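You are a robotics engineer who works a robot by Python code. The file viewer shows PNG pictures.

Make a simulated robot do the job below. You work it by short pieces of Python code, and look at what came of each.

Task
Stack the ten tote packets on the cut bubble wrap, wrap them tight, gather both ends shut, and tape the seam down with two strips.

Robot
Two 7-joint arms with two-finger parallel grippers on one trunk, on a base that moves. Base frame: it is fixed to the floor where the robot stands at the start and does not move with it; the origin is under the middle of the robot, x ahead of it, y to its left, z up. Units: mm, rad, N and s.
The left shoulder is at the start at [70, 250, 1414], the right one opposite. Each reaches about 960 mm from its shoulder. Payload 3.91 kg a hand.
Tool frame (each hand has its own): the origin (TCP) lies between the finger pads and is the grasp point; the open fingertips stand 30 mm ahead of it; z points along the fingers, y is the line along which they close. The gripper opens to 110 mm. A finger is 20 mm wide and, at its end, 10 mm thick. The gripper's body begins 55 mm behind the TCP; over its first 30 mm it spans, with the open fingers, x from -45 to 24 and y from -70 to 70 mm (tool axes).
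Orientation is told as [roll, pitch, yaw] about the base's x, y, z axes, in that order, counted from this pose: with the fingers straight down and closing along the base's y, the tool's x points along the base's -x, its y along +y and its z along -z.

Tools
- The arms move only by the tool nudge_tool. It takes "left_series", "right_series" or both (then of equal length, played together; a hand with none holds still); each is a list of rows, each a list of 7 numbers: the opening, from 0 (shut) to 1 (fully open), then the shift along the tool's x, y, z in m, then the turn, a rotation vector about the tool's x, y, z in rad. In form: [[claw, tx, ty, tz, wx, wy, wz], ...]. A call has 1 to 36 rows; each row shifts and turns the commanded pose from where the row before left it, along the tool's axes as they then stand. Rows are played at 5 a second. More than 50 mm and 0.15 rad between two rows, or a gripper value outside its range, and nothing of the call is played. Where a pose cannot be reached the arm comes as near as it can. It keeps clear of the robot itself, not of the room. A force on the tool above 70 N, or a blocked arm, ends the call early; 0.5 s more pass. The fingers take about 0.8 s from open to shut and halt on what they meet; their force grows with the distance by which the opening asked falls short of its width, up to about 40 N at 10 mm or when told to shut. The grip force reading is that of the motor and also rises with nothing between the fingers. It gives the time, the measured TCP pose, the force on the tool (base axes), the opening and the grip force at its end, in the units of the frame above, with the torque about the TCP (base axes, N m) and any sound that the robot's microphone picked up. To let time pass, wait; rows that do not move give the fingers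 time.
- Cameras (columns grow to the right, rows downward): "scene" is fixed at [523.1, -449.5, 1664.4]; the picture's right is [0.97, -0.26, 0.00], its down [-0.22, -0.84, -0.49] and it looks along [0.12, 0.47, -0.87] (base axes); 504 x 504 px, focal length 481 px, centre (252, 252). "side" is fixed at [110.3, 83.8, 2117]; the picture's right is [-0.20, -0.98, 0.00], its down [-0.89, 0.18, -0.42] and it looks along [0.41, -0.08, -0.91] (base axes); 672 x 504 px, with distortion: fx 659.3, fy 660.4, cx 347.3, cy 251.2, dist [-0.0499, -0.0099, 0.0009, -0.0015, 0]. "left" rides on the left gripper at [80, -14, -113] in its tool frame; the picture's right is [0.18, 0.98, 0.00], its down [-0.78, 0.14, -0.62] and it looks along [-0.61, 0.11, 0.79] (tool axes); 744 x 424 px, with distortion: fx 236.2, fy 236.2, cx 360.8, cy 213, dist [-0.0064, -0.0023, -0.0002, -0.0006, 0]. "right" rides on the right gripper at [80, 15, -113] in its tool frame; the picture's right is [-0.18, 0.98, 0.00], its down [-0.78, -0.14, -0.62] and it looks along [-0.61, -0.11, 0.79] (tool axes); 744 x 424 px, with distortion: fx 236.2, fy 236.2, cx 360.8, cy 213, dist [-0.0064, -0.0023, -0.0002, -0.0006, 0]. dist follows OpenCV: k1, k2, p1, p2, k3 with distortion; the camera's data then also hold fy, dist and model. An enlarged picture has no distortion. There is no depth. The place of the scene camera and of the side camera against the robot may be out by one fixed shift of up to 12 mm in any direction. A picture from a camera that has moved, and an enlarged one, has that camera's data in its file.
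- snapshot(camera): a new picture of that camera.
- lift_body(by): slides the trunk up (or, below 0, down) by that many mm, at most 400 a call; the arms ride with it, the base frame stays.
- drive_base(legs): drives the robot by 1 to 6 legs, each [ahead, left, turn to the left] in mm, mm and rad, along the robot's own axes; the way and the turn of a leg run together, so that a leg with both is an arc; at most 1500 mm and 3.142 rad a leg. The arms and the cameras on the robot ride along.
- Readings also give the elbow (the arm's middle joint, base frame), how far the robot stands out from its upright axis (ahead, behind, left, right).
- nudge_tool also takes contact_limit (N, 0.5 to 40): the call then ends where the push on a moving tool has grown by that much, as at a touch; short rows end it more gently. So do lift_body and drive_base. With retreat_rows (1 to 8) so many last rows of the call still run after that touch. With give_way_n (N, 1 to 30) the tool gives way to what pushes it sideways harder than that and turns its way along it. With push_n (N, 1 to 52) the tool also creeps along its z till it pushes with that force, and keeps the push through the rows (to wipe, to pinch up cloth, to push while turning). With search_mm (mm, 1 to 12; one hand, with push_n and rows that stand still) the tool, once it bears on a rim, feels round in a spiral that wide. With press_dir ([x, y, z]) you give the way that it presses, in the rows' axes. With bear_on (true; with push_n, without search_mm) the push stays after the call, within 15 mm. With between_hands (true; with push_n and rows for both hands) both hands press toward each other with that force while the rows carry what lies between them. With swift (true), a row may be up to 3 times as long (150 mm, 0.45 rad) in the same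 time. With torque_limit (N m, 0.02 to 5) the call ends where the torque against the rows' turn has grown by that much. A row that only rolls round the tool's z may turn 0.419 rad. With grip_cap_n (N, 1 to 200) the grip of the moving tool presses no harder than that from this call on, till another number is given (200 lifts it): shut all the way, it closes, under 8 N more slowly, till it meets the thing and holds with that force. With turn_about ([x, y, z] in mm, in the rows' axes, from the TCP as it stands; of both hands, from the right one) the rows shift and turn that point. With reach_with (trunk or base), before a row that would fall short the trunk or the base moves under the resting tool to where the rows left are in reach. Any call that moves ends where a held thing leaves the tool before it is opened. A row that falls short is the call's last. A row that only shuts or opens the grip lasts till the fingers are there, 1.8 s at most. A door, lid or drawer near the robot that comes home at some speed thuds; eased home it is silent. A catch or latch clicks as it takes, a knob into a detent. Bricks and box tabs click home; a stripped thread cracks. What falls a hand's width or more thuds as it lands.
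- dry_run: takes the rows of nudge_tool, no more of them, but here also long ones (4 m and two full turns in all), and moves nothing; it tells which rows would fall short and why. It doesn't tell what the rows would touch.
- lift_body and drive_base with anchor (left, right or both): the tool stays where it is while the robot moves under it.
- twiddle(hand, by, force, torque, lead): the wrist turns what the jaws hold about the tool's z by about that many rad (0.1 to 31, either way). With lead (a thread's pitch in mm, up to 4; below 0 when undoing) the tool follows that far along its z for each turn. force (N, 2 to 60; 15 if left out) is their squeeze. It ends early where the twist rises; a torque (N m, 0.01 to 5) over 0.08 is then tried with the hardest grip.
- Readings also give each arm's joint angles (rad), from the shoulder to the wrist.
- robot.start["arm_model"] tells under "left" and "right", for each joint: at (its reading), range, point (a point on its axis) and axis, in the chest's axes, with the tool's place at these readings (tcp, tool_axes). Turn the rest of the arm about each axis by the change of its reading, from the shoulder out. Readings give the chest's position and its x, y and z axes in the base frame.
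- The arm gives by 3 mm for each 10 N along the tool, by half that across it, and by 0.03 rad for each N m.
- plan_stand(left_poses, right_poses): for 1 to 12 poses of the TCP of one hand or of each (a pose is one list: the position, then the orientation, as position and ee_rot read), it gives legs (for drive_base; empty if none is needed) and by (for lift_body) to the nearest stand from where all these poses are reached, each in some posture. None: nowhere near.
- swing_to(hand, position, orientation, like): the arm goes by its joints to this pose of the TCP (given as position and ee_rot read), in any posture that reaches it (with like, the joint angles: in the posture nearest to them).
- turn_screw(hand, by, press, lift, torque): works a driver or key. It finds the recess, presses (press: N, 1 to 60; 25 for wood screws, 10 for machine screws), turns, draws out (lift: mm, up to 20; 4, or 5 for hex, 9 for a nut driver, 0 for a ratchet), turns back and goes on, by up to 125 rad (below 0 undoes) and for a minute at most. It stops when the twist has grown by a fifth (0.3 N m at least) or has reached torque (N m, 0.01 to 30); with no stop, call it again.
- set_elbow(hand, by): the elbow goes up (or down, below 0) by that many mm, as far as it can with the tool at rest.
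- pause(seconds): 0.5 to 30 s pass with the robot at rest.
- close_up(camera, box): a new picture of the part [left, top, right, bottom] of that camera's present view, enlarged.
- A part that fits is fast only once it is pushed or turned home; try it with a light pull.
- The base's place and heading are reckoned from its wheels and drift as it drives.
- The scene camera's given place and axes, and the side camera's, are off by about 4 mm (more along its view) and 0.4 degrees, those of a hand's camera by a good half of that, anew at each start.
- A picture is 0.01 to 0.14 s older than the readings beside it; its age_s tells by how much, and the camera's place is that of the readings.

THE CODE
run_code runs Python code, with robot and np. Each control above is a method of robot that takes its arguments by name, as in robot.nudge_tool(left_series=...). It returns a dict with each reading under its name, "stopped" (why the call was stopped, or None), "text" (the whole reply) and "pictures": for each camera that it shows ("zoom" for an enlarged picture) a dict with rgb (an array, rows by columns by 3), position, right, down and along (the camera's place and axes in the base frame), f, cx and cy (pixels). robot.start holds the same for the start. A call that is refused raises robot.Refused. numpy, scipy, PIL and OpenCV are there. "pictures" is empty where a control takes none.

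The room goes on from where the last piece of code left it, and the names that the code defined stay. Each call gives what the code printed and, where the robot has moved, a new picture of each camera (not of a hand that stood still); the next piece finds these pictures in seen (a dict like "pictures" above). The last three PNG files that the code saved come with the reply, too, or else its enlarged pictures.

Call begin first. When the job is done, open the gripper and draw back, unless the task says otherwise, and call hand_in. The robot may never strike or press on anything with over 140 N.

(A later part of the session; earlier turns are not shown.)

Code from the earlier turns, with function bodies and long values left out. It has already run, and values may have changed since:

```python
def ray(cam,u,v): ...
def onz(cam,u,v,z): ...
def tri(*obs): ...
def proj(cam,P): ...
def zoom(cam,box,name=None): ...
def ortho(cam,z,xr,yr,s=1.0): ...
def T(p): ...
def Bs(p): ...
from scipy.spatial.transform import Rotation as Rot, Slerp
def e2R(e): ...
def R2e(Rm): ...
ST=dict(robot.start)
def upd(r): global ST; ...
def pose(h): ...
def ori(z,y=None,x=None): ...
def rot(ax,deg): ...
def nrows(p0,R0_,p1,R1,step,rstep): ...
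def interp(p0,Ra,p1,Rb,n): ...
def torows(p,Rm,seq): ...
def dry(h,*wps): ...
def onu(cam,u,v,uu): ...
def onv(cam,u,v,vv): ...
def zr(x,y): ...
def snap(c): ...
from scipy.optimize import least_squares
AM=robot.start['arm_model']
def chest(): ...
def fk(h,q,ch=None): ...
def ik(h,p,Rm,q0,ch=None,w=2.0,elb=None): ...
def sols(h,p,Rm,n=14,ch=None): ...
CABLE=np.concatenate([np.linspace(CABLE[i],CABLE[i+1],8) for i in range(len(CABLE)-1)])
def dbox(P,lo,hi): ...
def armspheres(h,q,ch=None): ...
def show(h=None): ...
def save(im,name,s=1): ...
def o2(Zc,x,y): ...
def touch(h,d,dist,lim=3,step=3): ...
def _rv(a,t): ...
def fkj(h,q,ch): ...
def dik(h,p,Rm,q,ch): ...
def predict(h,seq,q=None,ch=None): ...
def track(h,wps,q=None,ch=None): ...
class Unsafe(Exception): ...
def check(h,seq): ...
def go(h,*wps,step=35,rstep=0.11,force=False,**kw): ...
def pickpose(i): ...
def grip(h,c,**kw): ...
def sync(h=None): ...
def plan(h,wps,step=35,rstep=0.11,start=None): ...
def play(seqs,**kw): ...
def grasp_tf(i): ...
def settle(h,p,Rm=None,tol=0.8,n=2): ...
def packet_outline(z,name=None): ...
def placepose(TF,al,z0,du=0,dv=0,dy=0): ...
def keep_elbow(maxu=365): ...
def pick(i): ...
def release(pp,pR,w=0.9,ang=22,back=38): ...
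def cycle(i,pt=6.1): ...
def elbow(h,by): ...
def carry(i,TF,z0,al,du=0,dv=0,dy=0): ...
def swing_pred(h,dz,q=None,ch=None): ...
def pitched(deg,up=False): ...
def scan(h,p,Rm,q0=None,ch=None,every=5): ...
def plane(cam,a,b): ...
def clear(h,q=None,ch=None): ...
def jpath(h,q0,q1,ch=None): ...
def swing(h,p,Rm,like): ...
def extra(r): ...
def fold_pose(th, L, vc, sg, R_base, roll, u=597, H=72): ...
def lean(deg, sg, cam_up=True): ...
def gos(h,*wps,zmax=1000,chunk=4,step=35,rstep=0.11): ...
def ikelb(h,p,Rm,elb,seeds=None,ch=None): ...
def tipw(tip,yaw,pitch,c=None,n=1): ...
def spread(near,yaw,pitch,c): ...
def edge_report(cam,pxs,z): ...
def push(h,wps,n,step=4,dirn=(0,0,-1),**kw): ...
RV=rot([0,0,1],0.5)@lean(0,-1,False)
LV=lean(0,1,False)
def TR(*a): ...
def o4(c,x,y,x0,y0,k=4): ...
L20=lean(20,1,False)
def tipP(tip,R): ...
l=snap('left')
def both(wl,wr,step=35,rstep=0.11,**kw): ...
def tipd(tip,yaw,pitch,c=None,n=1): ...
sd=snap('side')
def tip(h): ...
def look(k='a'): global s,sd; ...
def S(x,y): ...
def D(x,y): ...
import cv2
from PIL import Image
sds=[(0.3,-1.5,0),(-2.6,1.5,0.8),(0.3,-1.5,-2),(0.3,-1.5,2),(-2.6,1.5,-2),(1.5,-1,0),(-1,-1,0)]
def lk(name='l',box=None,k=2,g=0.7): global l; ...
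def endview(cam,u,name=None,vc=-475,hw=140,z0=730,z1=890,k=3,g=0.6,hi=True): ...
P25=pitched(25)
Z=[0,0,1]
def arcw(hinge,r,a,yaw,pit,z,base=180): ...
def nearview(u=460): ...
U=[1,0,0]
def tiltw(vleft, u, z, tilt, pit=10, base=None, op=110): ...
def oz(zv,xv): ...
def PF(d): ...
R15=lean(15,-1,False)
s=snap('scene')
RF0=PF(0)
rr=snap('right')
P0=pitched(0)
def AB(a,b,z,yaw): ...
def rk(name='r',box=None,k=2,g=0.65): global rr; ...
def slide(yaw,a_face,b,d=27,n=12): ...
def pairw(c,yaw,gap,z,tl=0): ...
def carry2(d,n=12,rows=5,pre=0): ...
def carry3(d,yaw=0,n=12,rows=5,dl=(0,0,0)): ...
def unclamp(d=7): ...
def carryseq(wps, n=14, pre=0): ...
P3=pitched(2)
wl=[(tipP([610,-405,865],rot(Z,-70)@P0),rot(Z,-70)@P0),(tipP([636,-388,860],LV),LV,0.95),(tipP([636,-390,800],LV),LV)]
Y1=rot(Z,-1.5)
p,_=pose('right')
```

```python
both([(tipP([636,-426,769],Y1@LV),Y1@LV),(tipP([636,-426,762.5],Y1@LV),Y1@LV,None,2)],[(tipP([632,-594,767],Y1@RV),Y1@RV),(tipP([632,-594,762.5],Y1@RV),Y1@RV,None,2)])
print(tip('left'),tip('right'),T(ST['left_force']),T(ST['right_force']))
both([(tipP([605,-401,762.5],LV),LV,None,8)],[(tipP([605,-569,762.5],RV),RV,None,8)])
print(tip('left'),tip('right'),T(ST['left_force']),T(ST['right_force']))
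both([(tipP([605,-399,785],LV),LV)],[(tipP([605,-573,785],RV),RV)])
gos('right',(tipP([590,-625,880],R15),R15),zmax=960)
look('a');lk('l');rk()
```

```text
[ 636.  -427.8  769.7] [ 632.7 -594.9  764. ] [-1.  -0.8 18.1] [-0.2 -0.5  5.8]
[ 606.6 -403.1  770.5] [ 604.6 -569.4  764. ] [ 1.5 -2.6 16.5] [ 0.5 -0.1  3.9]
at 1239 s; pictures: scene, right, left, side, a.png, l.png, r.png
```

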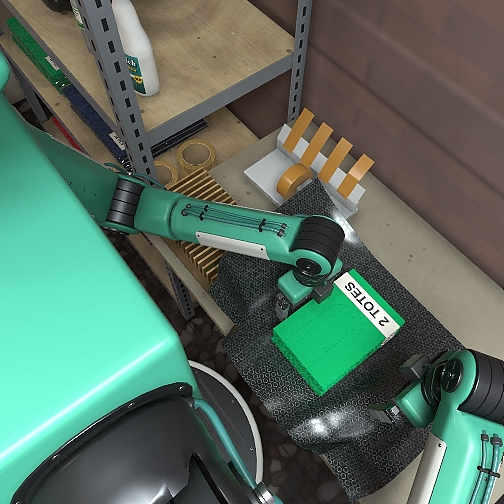

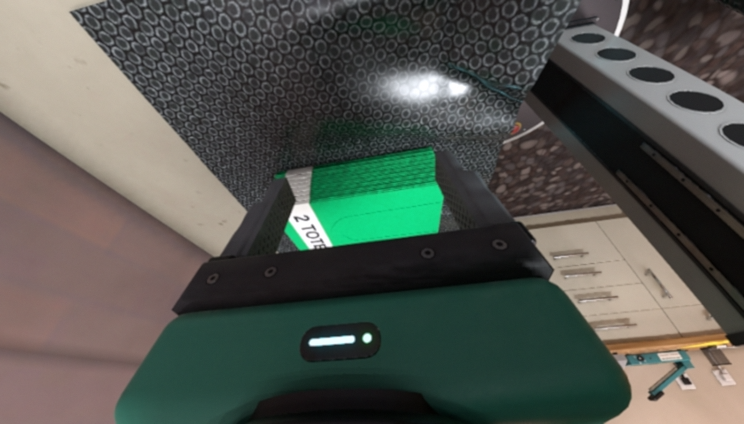

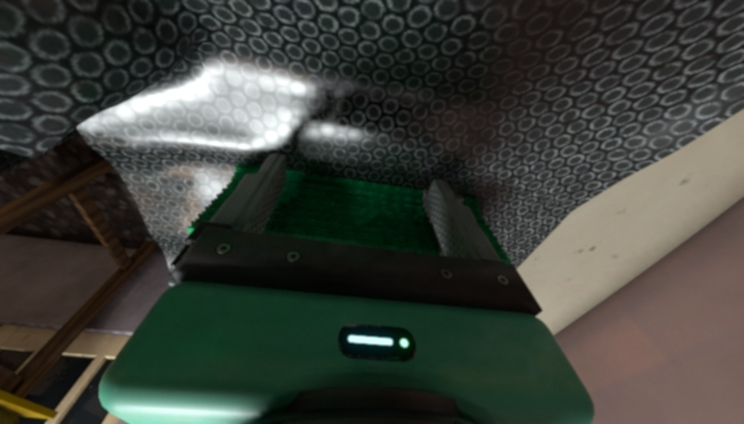

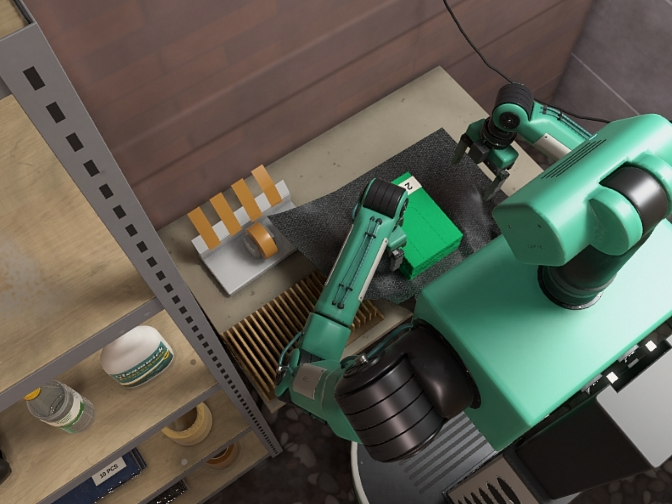

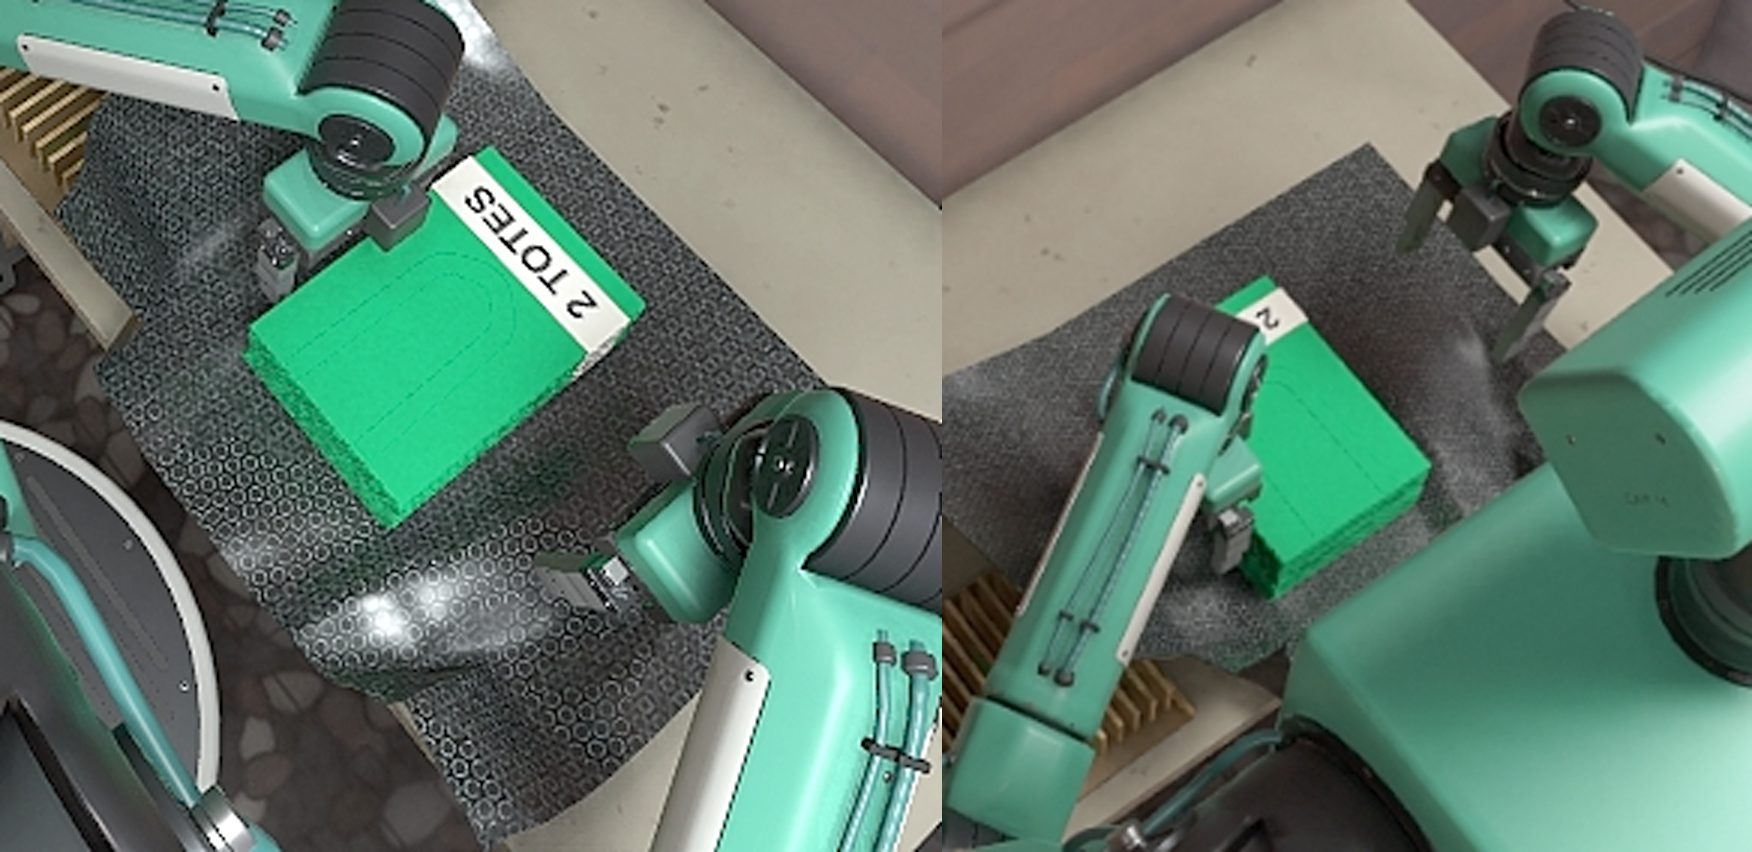

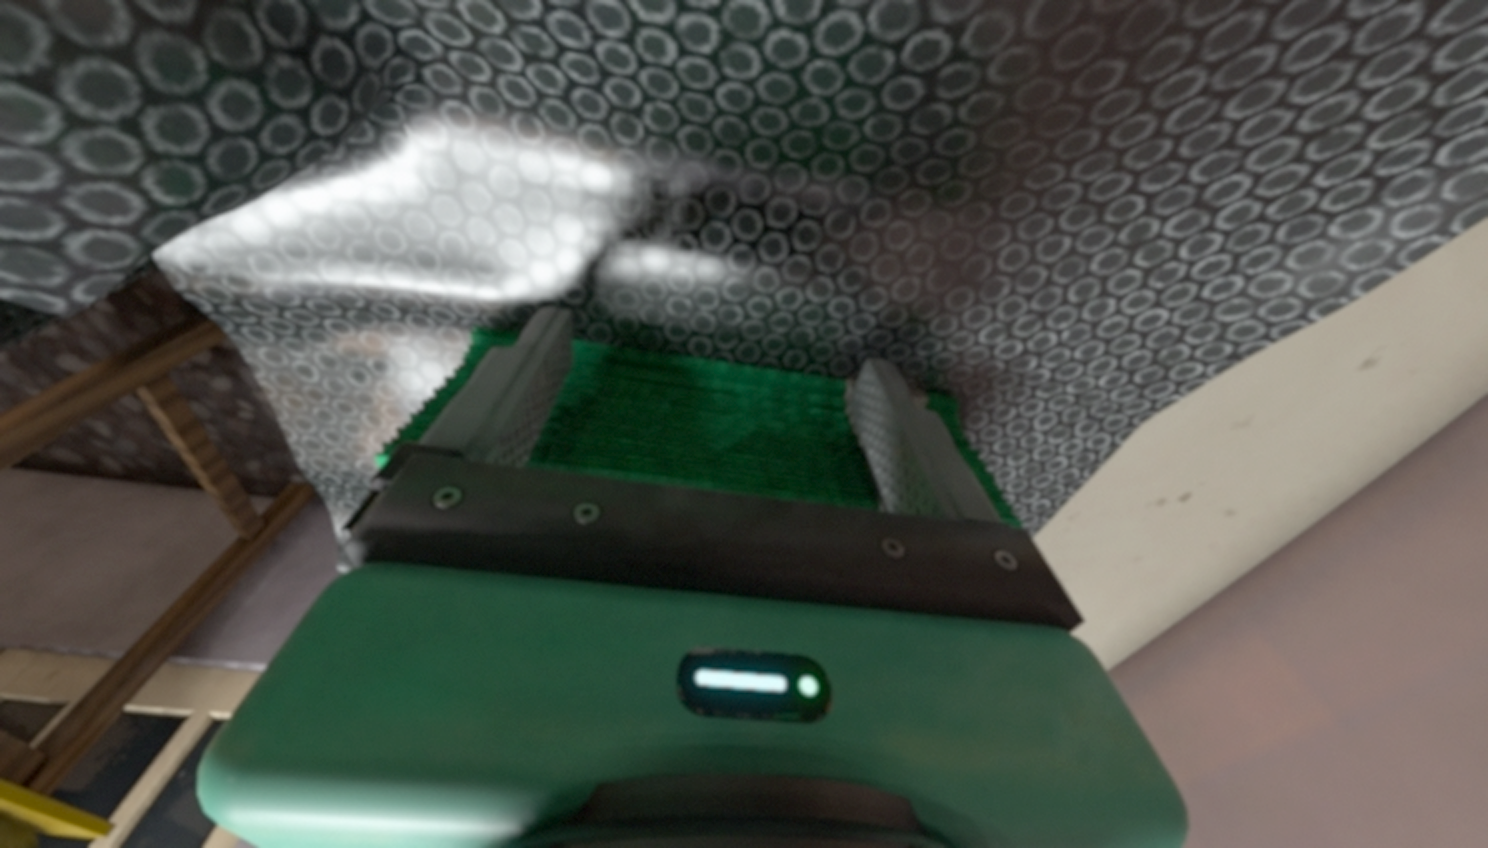

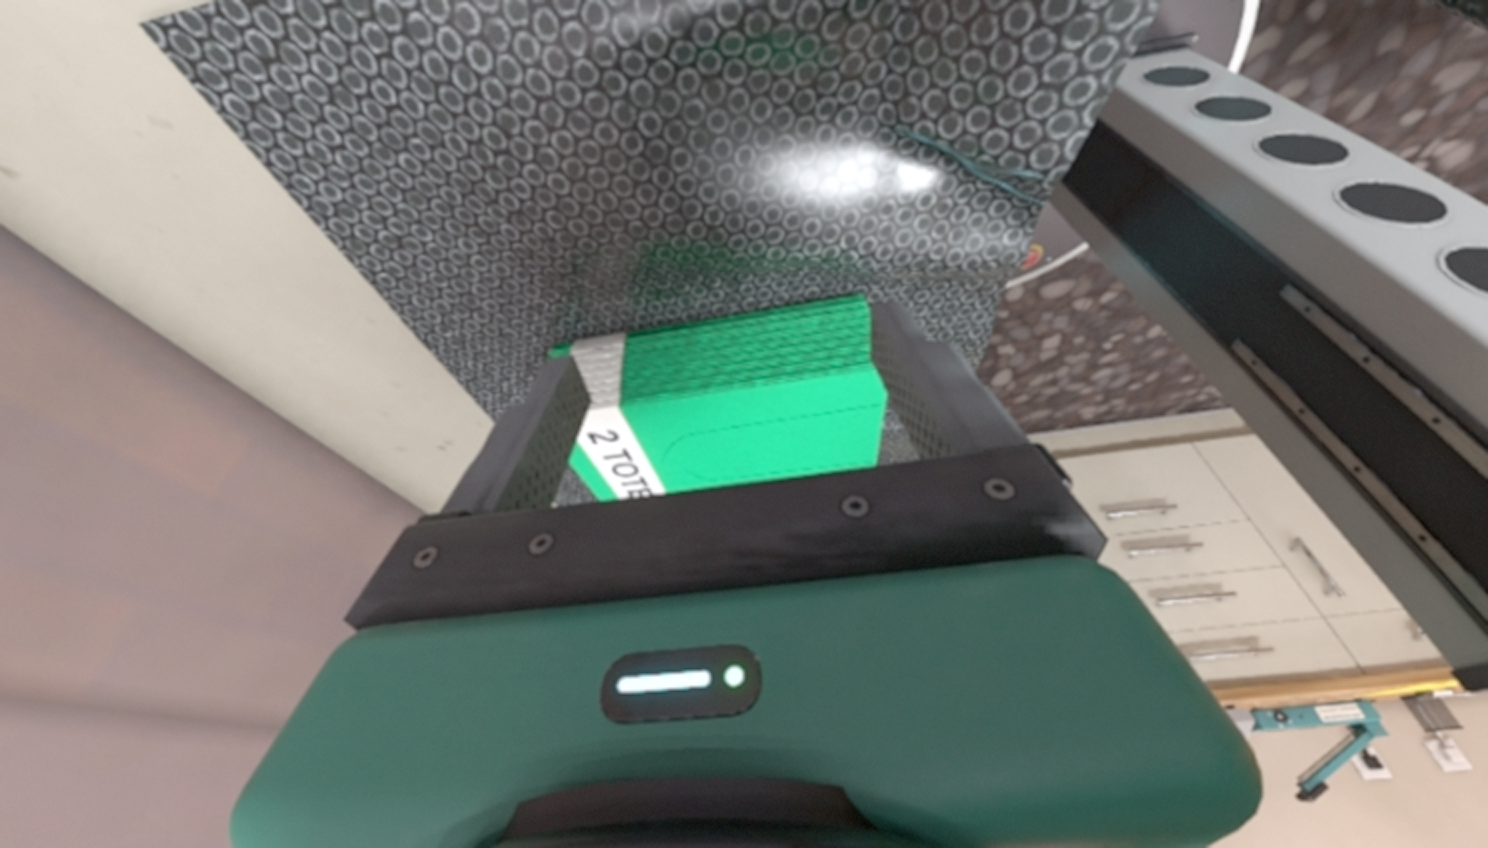

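```python
print('FR',TR(D(1368,143),o2(rr,140,23)))
rim=np.array([T(onz(*S(560,112),764)),T(onz(*S(700,265),764)),T(onz(*S(815,385),764)),T(onz(*D(1220,235),765)),T(onz(*D(1070,322),766)),T(onz(*o2(rr,300,205),765)),T(onz(*o2(rr,470,392),765))]);print(rim)
print('near',T(onz(*S(130,440),765)),T(onz(*S(240,590),765)),T(onz(*o2(rr,1000,290),765)),T(onz(*o2(l,290,410),765)))
print('top',TR(S(646,303),D(1263,276)),TR(S(401,502),D(1431,466),o2(rr,872,362)),TR(S(250,325),D(1281,572)),T(onz(*S(493,145),833)))
print('bottom R',T(onz(*o2(rr,862,295),768)),T(onz(*o2(rr,548,352),768)),'L',T(onz(*o2(l,472,330),768)),T(onz(*o2(l,953,393),768)))
print('FL corner',TR((sd,271,214.5),(s,317,179)))
show()
zoom('scene',[250,260,420,400],'z1.png');zoom('right',[260,130,460,260],'z2.png')
```

```text
FR (array([ 789.6, -730.3,  759.8]), array([2.3, 2.3]))
[[ 807.  -410.6  764. ]
 [ 795.  -551.2  764. ]
 [ 789.  -653.1  764. ]
 [ 784.7 -570.6  765. ]
 [ 788.9 -424.4  766. ]
 [ 789.  -658.9  765. ]
 [ 789.5 -516.2  765. ]]
near [ 424.9 -404.4  765. ] [ 420.3 -517.6  765. ] [ 425.7 -531.6  765. ] [ 428.1 -465.4  765. ]
top (array([ 713.7, -551.3,  820.4]), array([4., 4.])) (array([ 514.1, -547.2,  822.1]), array([2.4, 5.9, 3.8])) (array([ 512.3, -408.7,  821.4]), array([5.4, 5.4])) [ 716.2 -416.6  833. ]
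bottom R [ 511.4 -547.8  768. ] [ 715.  -543.8  768. ] L [ 512.8 -411.1  768. ] [ 702.6 -406.9  768. ]
FL corner (array([ 781.8, -228.3,  864. ]), array([5.6, 5.6]))
left p [ 604.6 -395.4  814.4] z [-0.0, -0.0, -1.0] y [1.0, -0.01, -0.0] w 99.2 g 0.0 F [-0.1 -0.2 -0.1] elb [416.1 -84.2 926.9] q [0.42, 0.12, -0.99, 1.72, 0.43, -1.84, -0.52] {'shelf': 59, 'table': 102}
right p [ 588.9 -634.6  910.7] z [0.0, 0.26, -0.96] y [-1.0, 0.0, -0.0] w 98.3 g 0.1 F [0.4 0.7 0.3] elb [ 283.4 -850.3  961.1] q [0.06, 0.61, -0.21, 2.17, 0.92, -1.85, -0.96] {'lamp': 107, 'cable': 103}
at 1239 s; pictures: z1.png, z2.png
```

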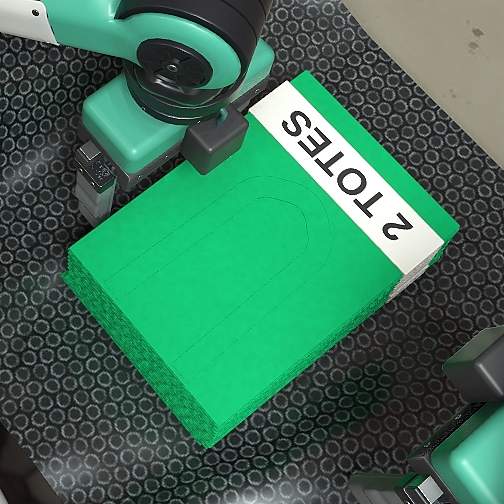

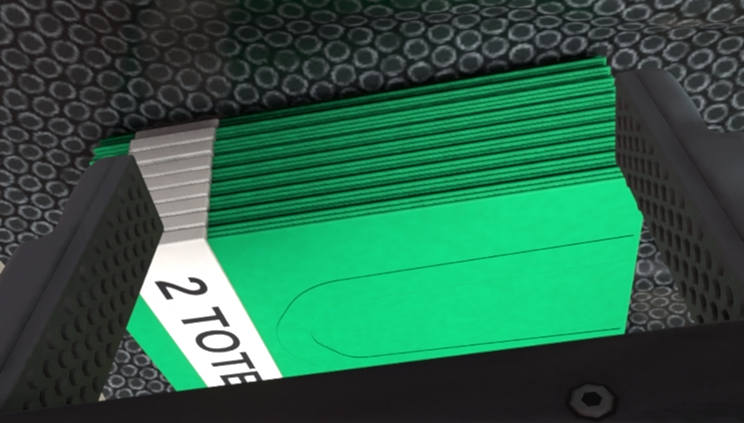

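```python
gos('left',(tipP([610,-395,890],LV),LV),(tipP([640,-330,910],LV),LV),zmax=925,chunk=3)
show('left');lk('l')
s=snap('scene');sd=snap('side')
z1=zoom('scene',[190,150,360,380],'z1.png');z2=zoom('side',[250,190,430,330],'z2.png')
```

```text
Traceback (most recent call last):
  File "code225", line 1, in <module>
    gos('left',(tipP([610,-395,890],LV),LV),(tipP([640,-330,910],LV),LV),zmax=925,chunk=3)
    ~~~^^^^^^^^^^^^^^^^^^^^^^^^^^^^^^^^^^^^^^^^^^^^^^^^^^^^^^^^^^^^^^^^^^^^^^^^^^^^^^^^^^^
  File "code69", line 8, in gos
    check(h,s[i:i+chunk]);r=play({h:s[i:i+chunk]})
    ~~~~~^^^^^^^^^^^^^^^^
  File "code31", line 44, in check
    if bad or em>4: raise Unsafe(f'{h} {bad} err {em:.1f} q {np.round(q,2).tolist()}')
                    ^^^^^^^^^^^^^^^^^^^^^^^^^^^^^^^^^^^^^^^^^^^^^^^^^^^^^^^^^^^^^^^^^^
Unsafe: left {'shelf': -26} err 0.1 q [0.68, 0.27, -1.02, 1.91, 0.78, -1.98, -0.35]
at 1241 s; pictures: scene, left, side
```

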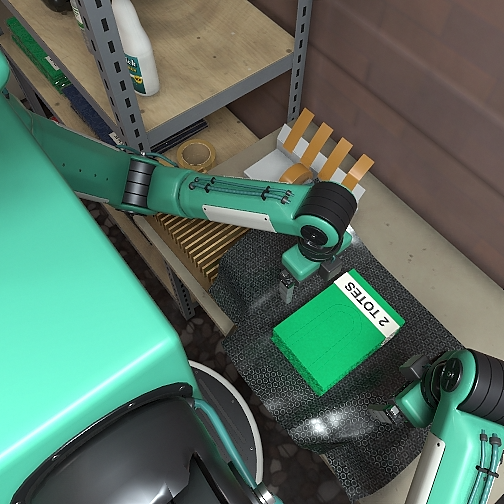

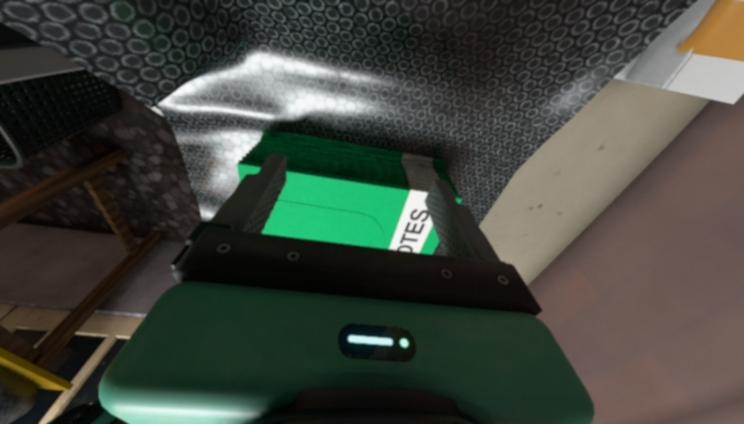

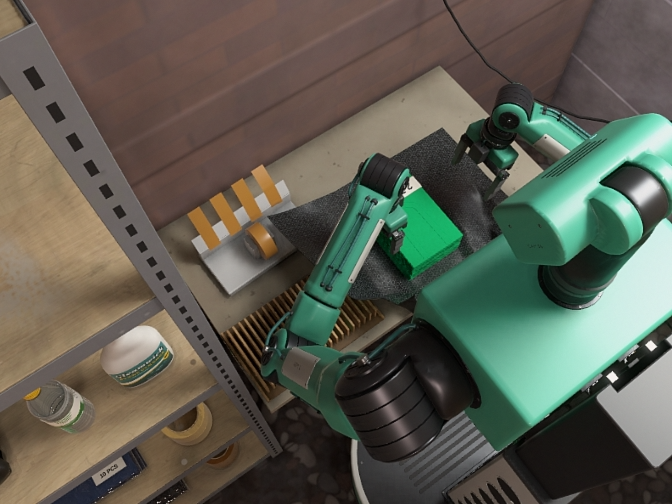

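```python
print(AM['left']['range'],AM['right']['range'],ST['robot x, y, heading'],ST['trunk travel left (down, up)'],chest())
print(len(sds),type(sds), CABLE[::max(1,len(CABLE)//8)])
```

```text
[[-1.15192, 2.96706], [-0.40143, 2.56563], [-2.56563, 2.56563], [0.03491, 2.51327], [-2.86234, 2.86234], [-2.00713, 2.00713], [-3.00197, 3.00197]] [[-1.15192, 2.96706], [-0.40143, 2.56563], [-2.56563, 2.56563], [0.03491, 2.51327], [-2.86234, 2.86234], [-2.00713, 2.00713], [-3.00197, 3.00197]] [310.6, -263.5, 0.42] [-722.0, 218.0] (array([ 179.1, -369.5, 1287.1]), array([[ 1.,  0.,  0.],
       [-0.,  1., -0.],
       [-0.,  0.,  1.]]))
7 <class 'list'> [[  256.  -1030.   1125. ]
 [  350.   -980.   1082.9]
 [  437.1  -955.    993.1]
 [  528.4  -936.1   923.7]
 [  615.   -885.    915. ]
 [  719.3  -846.3   925.6]
 [  826.3  -804.4   987.4]
 [  894.4  -782.1  1087.7]]
at 1241 s; pictures: none, as the robot has not moved
```

```python
def best(h,p,Rm,ch,q7=0):
    rg=np.array(AM[h]['range']);out=[]
    sg=1 if h=='left' else -1
    for ez,ev in ((880,-150),(940,-100),(1000,-100),(1060,-50)):
        elb=np.array([450,ev if h=='left' else -738-ev,ez+ch[0][2]-1287])
        q=np.array([0.5,0.1 if h=='left' else 0.55,-1.0,1.6,0.5,-1.6,q7])
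        def f_(q):
            a,b,pts,_=fkj(h,q,ch);return np.concatenate([a-p,300*Rot.from_matrix(b@Rm.T).as_rotvec(),0.01*(pts[3]-elb)])
        so=least_squares(f_,q,bounds=(rg[:,0]+0.04,rg[:,1]-0.04),max_nfev=40)
        if np.linalg.norm(so.fun[:6])<1.5:
            c=clear(h,so.x,ch);c.pop('table',None);out.append((min(c.values()) if c else 120,int(fkj(h,so.x,ch)[2][3][2]),min(c,key=c.get)[0] if c else ''))
    return max(out) if out else None
cp,cR=chest()
poses={'flapV':('left',tipP([630,-205,815],LV),LV,-0.5),
'flapL20':('left',tipP([630,-215,815],L20),L20,-0.5),
'overflap':('left',tipP([630,-260,900],LV),LV,-0.5),
'wall':('left',tipP([611,-394,767],LV),LV,-0.5),
'nearP25':('left',tipP([472,-480,850],P25),P25,1.2),
'nearR':('left',tipP([462,-560,775],P25),P25,1.2),
'far-20':('left',tipP([750,-480,850],PF(-20)),PF(-20),-2.3),
'far-20R':('left',tipP([760,-565,775],PF(-20)),PF(-20),-2.3),
'far0R':('left',tipP([760,-565,775],PF(0)),PF(0),-2.3),
'tape':('left',tipP([855,-270,870],pitched(30)),pitched(30),1.2),
'lay':('left',tipP([670,-430,860],L20),L20,-0.5),
'Rhold':('right',tipP([611,-490,845],pitched(0)),pitched(0),1.2)}
for nm,d in (('now',(0,0,0)),('orig',(-50,0,50)),('back',(-50,0,0)),('up',(0,0,50)),('up right',(0,-50,50)),('orig right',(-50,-50,50))):
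    ch=(cp+d,cR);print(nm,{k:best(v[0],v[1],v[2],ch,v[3]) for k,v in poses.items()})
```

```text
now {'flapV': (45, 916, 's'), 'flapL20': (68, 889, 's'), 'overflap': (-38, 989, 's'), 'wall': (85, 915, 's'), 'nearP25': (120, 906, ''), 'nearR': (120, 964, ''), 'far-20': (38, 1072, 'w'), 'far-20R': None, 'far0R': (74, 1068, 'w'), 'tape': (92, 930, 's'), 'lay': (100, 922, 's'), 'Rhold': (120, 937, '')}
orig {'flapV': (82, 958, 's'), 'flapL20': (68, 944, 's'), 'overflap': (50, 993, 's'), 'wall': (93, 983, 's'), 'nearP25': (85, 997, 's'), 'nearR': (120, 1041, ''), 'far-20': None, 'far-20R': None, 'far0R': None, 'tape': (81, 1001, 's'), 'lay': (107, 986, 's'), 'Rhold': (120, 998, '')}
back {'flapV': (63, 920, 's'), 'flapL20': (67, 900, 's'), 'overflap': (-4, 990, 's'), 'wall': (97, 933, 's'), 'nearP25': (95, 946, 's'), 'nearR': (120, 999, ''), 'far-20': (38, 1127, 'w'), 'far-20R': None, 'far0R': None, 'tape': (99, 951, 'w'), 'lay': (109, 941, 's'), 'Rhold': (120, 947, '')}
up {'flapV': (105, 939, 's'), 'flapL20': (68, 939, 's'), 'overflap': (15, 992, 's'), 'wall': (81, 965, 's'), 'nearP25': (79, 979, 's'), 'nearR': (120, 1001, ''), 'far-20': (38, 1119, 'w'), 'far-20R': None, 'far0R': None, 'tape': (81, 976, 's'), 'lay': (97, 967, 's'), 'Rhold': (120, 983, '')}
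up right {'flapV': (95, 953, 's'), 'flapL20': (68, 940, 's'), 'overflap': (44, 992, 's'), 'wall': (86, 970, 's'), 'nearP25': (79, 983, 's'), 'nearR': (120, 1006, ''), 'far-20': (38, 1107, 'w'), 'far-20R': None, 'far0R': (74, 1095, 'w'), 'tape': (99, 974, 'w'), 'lay': (103, 968, 's'), 'Rhold': (120, 973, '')}
orig right {'flapV': (105, 956, 's'), 'flapL20': (68, 945, 's'), 'overflap': (73, 992, 's'), 'wall': (99, 986, 's'), 'nearP25': (86, 1001, 's'), 'nearR': (120, 1028, ''), 'far-20': (38, 1151, 'w'), 'far-20R': None, 'far0R': None, 'tape': (99, 993, 'w'), 'lay': (114, 986, 's'), 'Rhold': (120, 982, '')}
at 1241 s; pictures: none, as the robot has not moved
```

```python
CC=rot(U,-25)@P0; CCf=rot(U,-25)@RF0
print(CC[:,2],CC[:,1])
poses={'Cnear':('left',tipP([611,-440,825],CC),CC,1.2),'Cfar':('left',tipP([611,-440,825],CCf),CCf,-2.3),
'RnearP25':('right',tipP([472,-480,850],P25),P25,1.2),
'RnearL':('right',tipP([462,-395,775],P25),P25,1.2),
'RnearR':('right',tipP([462,-565,775],P25),P25,1.2),
'Rfar-20':('right',tipP([750,-480,850],PF(-20)),PF(-20),-2.3),
'Rfar-20lo':('right',tipP([735,-480,784],PF(-20)),PF(-20),-2.3),
'Rfar-20L':('right',tipP([760,-395,775],PF(-20)),PF(-20),-2.3),
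'Rfar0L':('right',tipP([760,-395,775],PF(0)),PF(0),-2.3),
'Rfar-20R':('right',tipP([760,-565,775],PF(-20)),PF(-20),-2.3),
'Rsweep':('right',)+tipd([434,-660,742],40,0)[:2]+(-0.5,),
'Rhold':('right',)+tipd([611,-520,846],90,45)[:2]+(-1.0,)}
for nm,d in (('now',(0,0,0)),('orig',(-50,0,50)),('back',(-50,0,0)),('up',(0,0,50))):
    ch=(cp+d,cR);print(nm,{k:best(v[0],v[1],v[2],ch,v[3]) for k,v in poses.items()})
```

```text
[ 0.  -0.4 -0.9] [ 0.   0.9 -0.4]
now {'Cnear': (93, 908, 's'), 'Cfar': (93, 908, 's'), 'RnearP25': (59, 978, 'c'), 'RnearL': (120, 1010, ''), 'RnearR': (16, 1093, 'c'), 'Rfar-20': (38, 1022, 'w'), 'Rfar-20lo': (53, 999, 'w'), 'Rfar-20L': (28, 1027, 'w'), 'Rfar0L': (74, 1003, 'w'), 'Rfar-20R': (28, 991, 'w'), 'Rsweep': (-37, 1076, 'l'), 'Rhold': (120, 933, '')}
orig {'Cnear': (102, 972, 's'), 'Cfar': (102, 972, 's'), 'RnearP25': (81, 1117, 'c'), 'RnearL': (120, 1030, ''), 'RnearR': (65, 1150, 'c'), 'Rfar-20': (38, 1091, 'w'), 'Rfar-20lo': (53, 1086, 'w'), 'Rfar-20L': (28, 1131, 'w'), 'Rfar0L': (74, 1084, 'w'), 'Rfar-20R': (28, 1084, 'w'), 'Rsweep': (-23, 1082, 'l'), 'Rhold': (120, 949, '')}
back {'Cnear': (105, 923, 's'), 'Cfar': (105, 923, 's'), 'RnearP25': (87, 974, 'c'), 'RnearL': (120, 1020, ''), 'RnearR': (27, 1117, 'c'), 'Rfar-20': (38, 1042, 'w'), 'Rfar-20lo': (53, 1034, 'w'), 'Rfar-20L': (28, 1071, 'w'), 'Rfar0L': (74, 1035, 'w'), 'Rfar-20R': (28, 1028, 'w'), 'Rsweep': (-48, 1070, 'l'), 'Rhold': (120, 946, '')}
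up {'Cnear': (91, 957, 's'), 'Cfar': (91, 957, 's'), 'RnearP25': (109, 1106, 'c'), 'RnearL': (120, 1034, ''), 'RnearR': (28, 1116, 'c'), 'Rfar-20': (38, 1054, 'w'), 'Rfar-20lo': (53, 1050, 'w'), 'Rfar-20L': (28, 1077, 'w'), 'Rfar0L': (74, 1052, 'w'), 'Rfar-20R': (28, 1043, 'w'), 'Rsweep': (-5, 1087, 'l'), 'Rhold': (120, 940, '')}
at 1241 s; pictures: none, as the robot has not moved
```

```python
r=upd(robot.lift_body(by=50));print(r['stopped'])
r=upd(robot.drive_base(legs=[[-50,0,0]]));print(r['stopped'],ST['robot x, y, heading'],chest())
sync();show()
gos('left',(tipP([620,-330,920],lean(10,1)),lean(10,1)),zmax=975,chunk=3)
show('left');lk('l')
z1=zoom('scene',[190,150,360,380],'z1.png');z2=zoom('side',[230,160,410,300],'z2.png')
```

```text
None
None [264.6, -285.1, 0.42] (array([ 127.5, -369. , 1336.5]), array([[ 1.,  0.,  0.],
       [-0.,  1., -0.],
       [-0.,  0.,  1.]]))
left p [ 560.1 -395.5  943.2] z [-0.0, -0.0, -1.0] y [1.0, 0.0, -0.0] w 99.2 g 0.0 F [ 0.6 -0.2 -0.4] elb [403.9 -83.7 994.1] q [0.52, 0.12, -0.98, 1.84, 0.55, -2.0, -0.43] {'shelf': 67}
right p [ 539.1 -633.9  960.5] z [0.0, 0.26, -0.97] y [-1.0, 0.0, 0.0] w 98.3 g 0.0 F [ 0.3  0.3 -0.7] elb [ 230.8 -843.1 1006.6] q [0.06, 0.6, -0.2, 2.17, 0.91, -1.86, -0.97] {'lamp': 82, 'cable': 119}
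left p [ 619.4 -324.7  950.1] z [-0.0, -0.18, -0.98] y [-1.0, 0.0, 0.0] w 99.2 g 0.1 F [-0.1  0.2  0.6] elb [379.  -54.2 988.1] q [0.44, 0.2, -0.67, 1.85, 0.6, -1.91, 2.43] {'shelf': 68}
at 1258 s; pictures: scene, right, left, side, l.png, z1.png, z2.png
```

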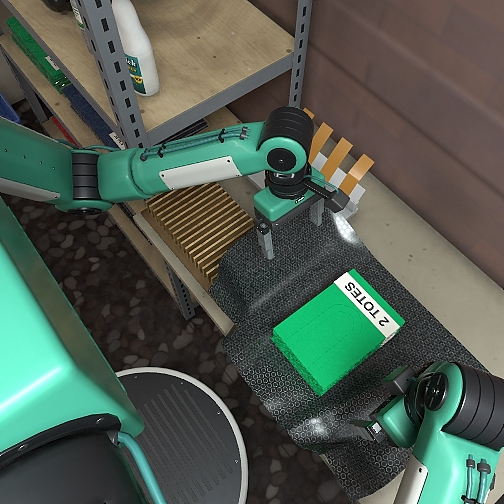

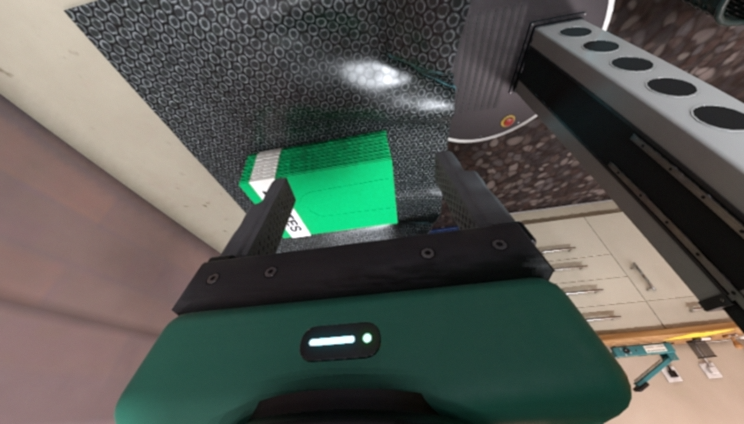

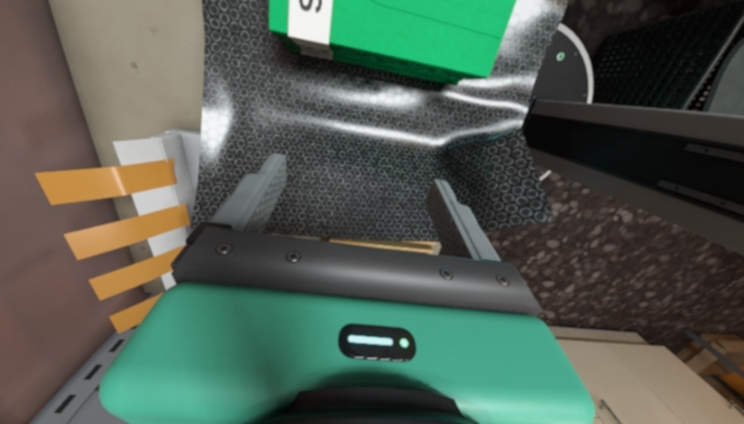

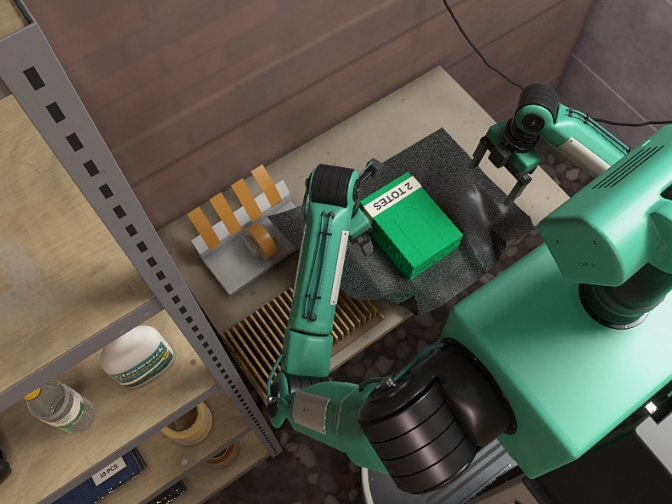

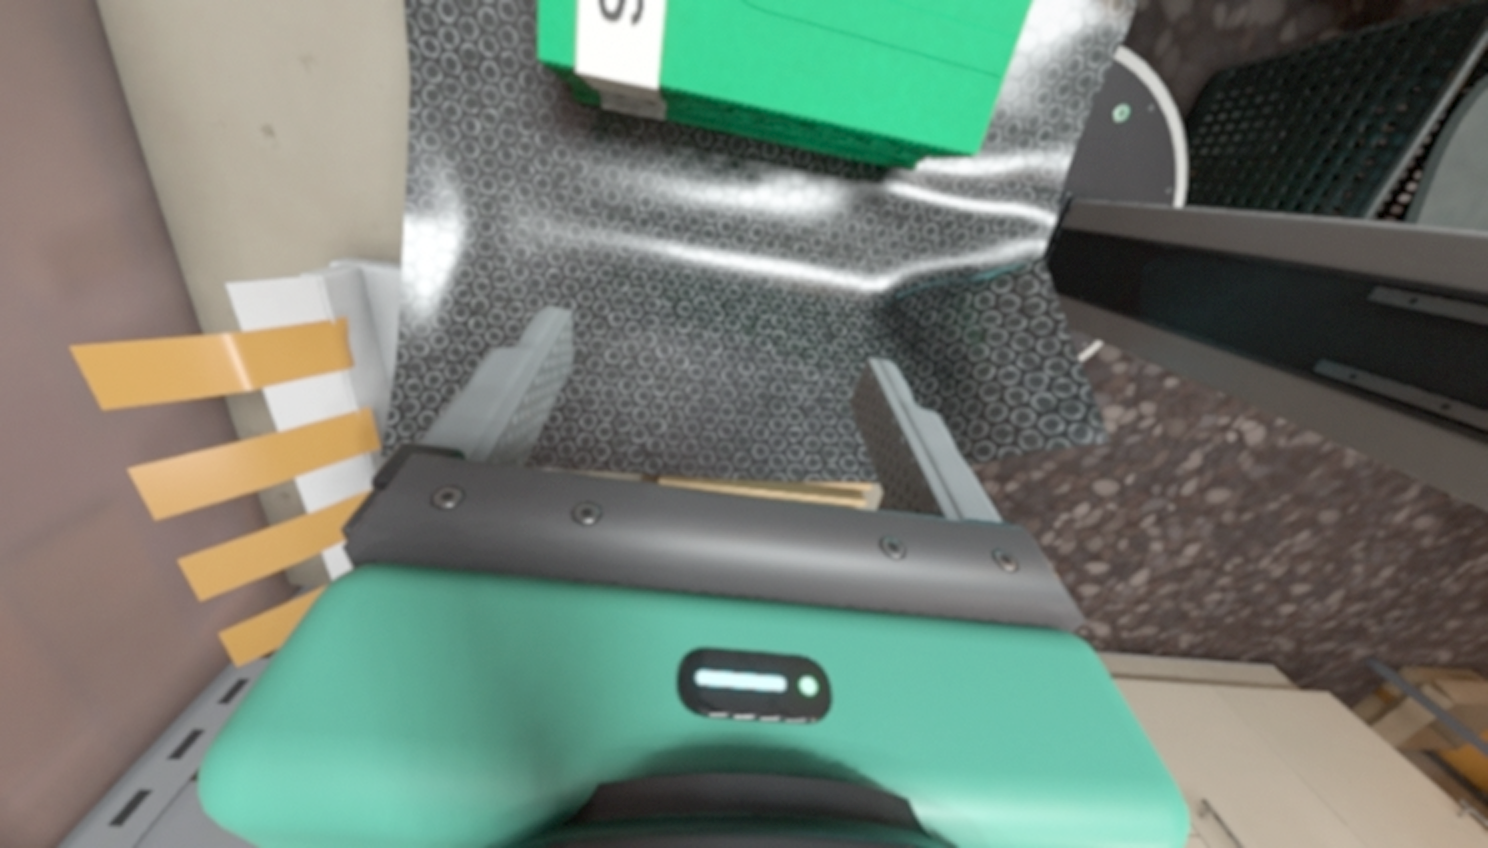

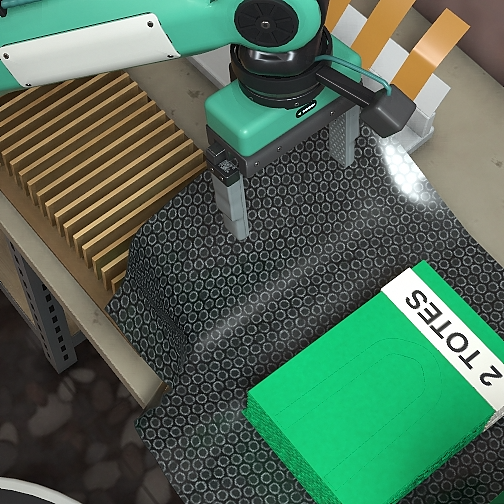

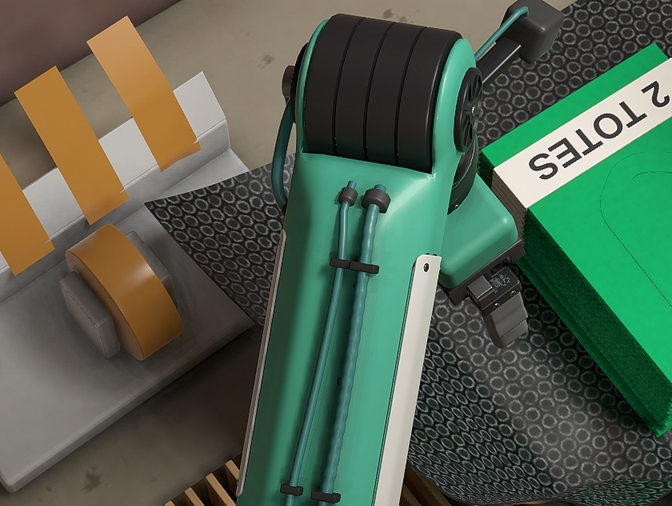

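```python
print('near corner',TR(o2(l,1108,438),(z1,108,305)))
# edge: intersect left-camera edge rays with the scene edge curve
ec=[(127,270),(133,238),(150,212),(175,190),(205,170)]
for p in [(960,466),(860,480),(760,480),(660,477),(560,470)]:
    bestr=min((TR(o2(l,*p),(z1,*(np.array(ec[i])+(np.array(ec[i+1])-ec[i])*t))) for i in range(4) for t in np.linspace(0,1,9)),key=lambda r:r[1][0]);print(p,bestr)
print('strip1',TR(o2(l,72,346),(z1,470,22)),TR(o2(l,105,408),(z2,88,40)),TR(o2(l,72,346),(z2,128,16)),TR(o2(l,347,320),(z2,203,150)))
print('strip2',TR(o2(l,128,468),(z2,55,66)),TR(o2(l,157,518),(z2,15,92)),TR(o2(l,372,410),(z2,128,198)))
print(np.round(L20,2).tolist())
L10=lean(10,1,False)
gos('left',(tipP([620,-330,920],rot(Z,-90)@lean(10,1)),pitched(0)),(tipP([620,-320,920],L10),L10),zmax=975,chunk=6)
show('left')
```

```text
near corner (array([ 453.8, -314.1,  911.4]), array([4.9, 4.9]))
(960, 466) (array([ 491.3, -281.6,  883.3]), array([0.2, 0.2]))
(860, 480) (array([ 522.1, -246.4,  851.8]), array([0.5, 0.5]))
(760, 480) (array([ 571.7, -218.1,  821.1]), array([0.1, 0.1]))
(660, 477) (array([ 634.4, -206.9,  809.7]), array([3.8, 3.8]))
(560, 470) (array([ 714.1, -121.3,  666.7]), array([27.5, 27.5]))
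strip1 (array([ 939.1, -254.8,  836.9]), array([0.7, 0.7])) (array([ 884.2, -247.8,  878.4]), array([0., 0.])) (array([ 884.5, -277. ,  879.2]), array([0.5, 0.5])) (array([ 817.3, -279.5,  809.2]), array([1.7, 1.7]))
strip2 (array([ 877.1, -220.8,  884.9]), array([0.7, 0.7])) (array([ 875.4, -191.6,  884.6]), array([0.2, 0.2])) (array([ 815.6, -222.8,  807. ]), array([0.3, 0.3]))
[[0.0, 1.0, 0.0], [0.94, 0.0, -0.34], [-0.34, 0.0, -0.94]]
MSG ['the left forearm leant on something, up to 40 N', 'hardest press of base, trunk or arm so far: 36 N']
MSG ['the left forearm leant on something, up to 26 N', 'hardest press of base, trunk or arm so far: 36 N', 'stopped in row 5 (left hand): the arm was blocked (forearm on something outside); the commanded pose is now the measured one']
Traceback (most recent call last):
  File "code230", line 10, in <module>
    gos('left',(tipP([620,-330,920],rot(Z,-90)@lean(10,1)),pitched(0)),(tipP([620,-320,920],L10),L10),zmax=975,chunk=6)
    ~~~^^^^^^^^^^^^^^^^^^^^^^^^^^^^^^^^^^^^^^^^^^^^^^^^^^^^^^^^^^^^^^^^^^^^^^^^^^^^^^^^^^^^^^^^^^^^^^^^^^^^^^^^^^^^^^^^
  File "code69", line 9, in gos
    if r['stopped']: raise Exception('stopped')
                     ^^^^^^^^^^^^^^^^^^^^^^^^^^
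Exception: stopped
at 1262 s; hardest press of base, trunk or arm so far: 36 N; pictures: scene, left, side
```

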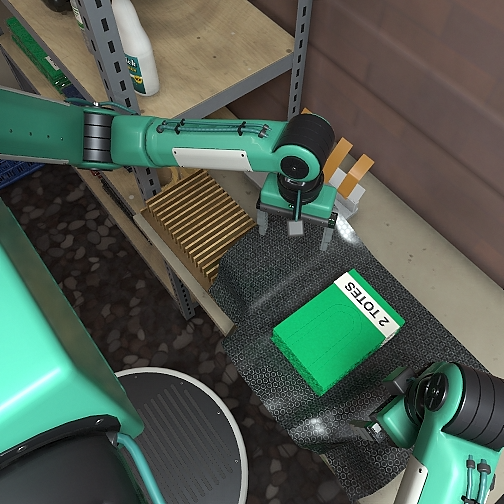

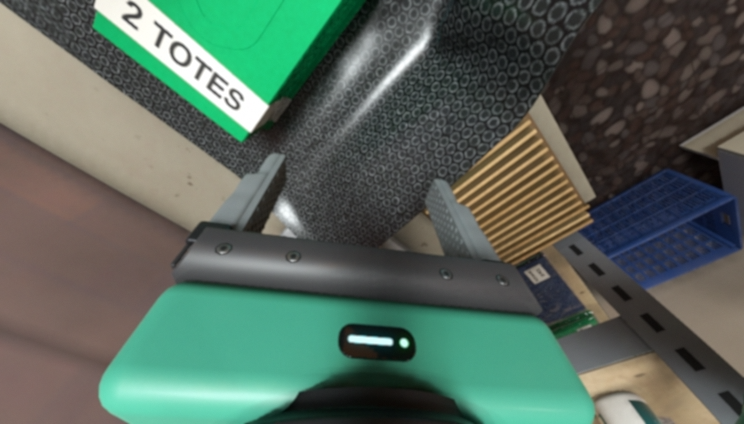

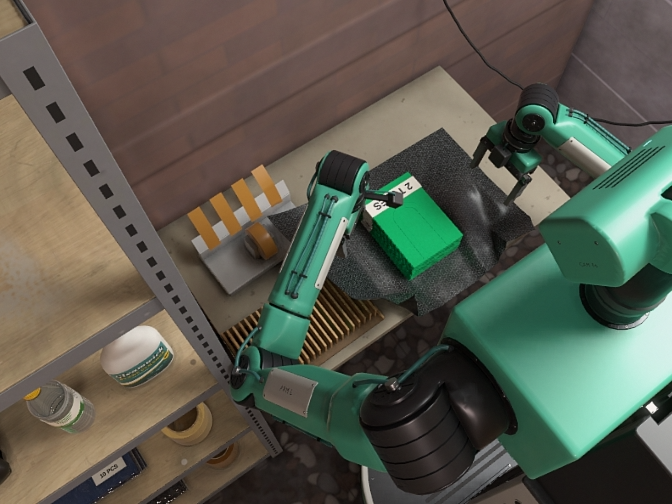

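```python
show('left')
r=elbow('left',-60);show('left');print(r['text'][-300:])
s=snap('scene');sd=snap('side')
s0=robot.start['pictures']
a=np.hstack([s0['scene']['rgb'][:260,:330],s['rgb'][:260,:330]]);b=np.hstack([s0['side']['rgb'][244:504,:330],sd['rgb'][244:504,:330]])
Image.fromarray(cv2.resize(np.vstack([a,b]),None,fx=2,fy=2,interpolation=cv2.INTER_CUBIC)).save('c.png')
```

```text
left p [ 623.8 -328.2  949. ] z [-0.04, -0.06, -1.0] y [-0.56, 0.83, -0.03] w 99.2 g 0.0 F [ 0.8  0.4 -0.4] elb [ 432.1  -19.3 1028. ] q [0.63, 0.29, -0.92, 1.78, 0.76, -1.88, 1.65] {'shelf': 5}
left p [ 623.2 -328.6  949.1] z [-0.04, -0.06, -1.0] y [-0.57, 0.82, -0.03] w 99.2 g 0.1 F [ 0.2  0.4 -0.3] elb [393.8 -70.8 988. ] q [0.48, 0.15, -0.71, 1.78, 0.54, -2.01, 1.47] {'shelf': 65}
n, up): [-771.0, 169.0]
robot x, y, heading: [264.8, -285.0, 0.42]
stands out: [562.0, 290.0, 370.0, 557.0]
chest position: [267.4, -283.3, 1335.6]
chest axes: [[0.9136, 0.4066, -0.003], [-0.4066, 0.9136, 0.0008], [0.003, 0.0005, 1.0]]
hardest press of base, trunk or arm so far: 36 N
stops so far: 2
at 1263 s; hardest press of base, trunk or arm so far: 36 N; pictures: scene, side, c.png
```

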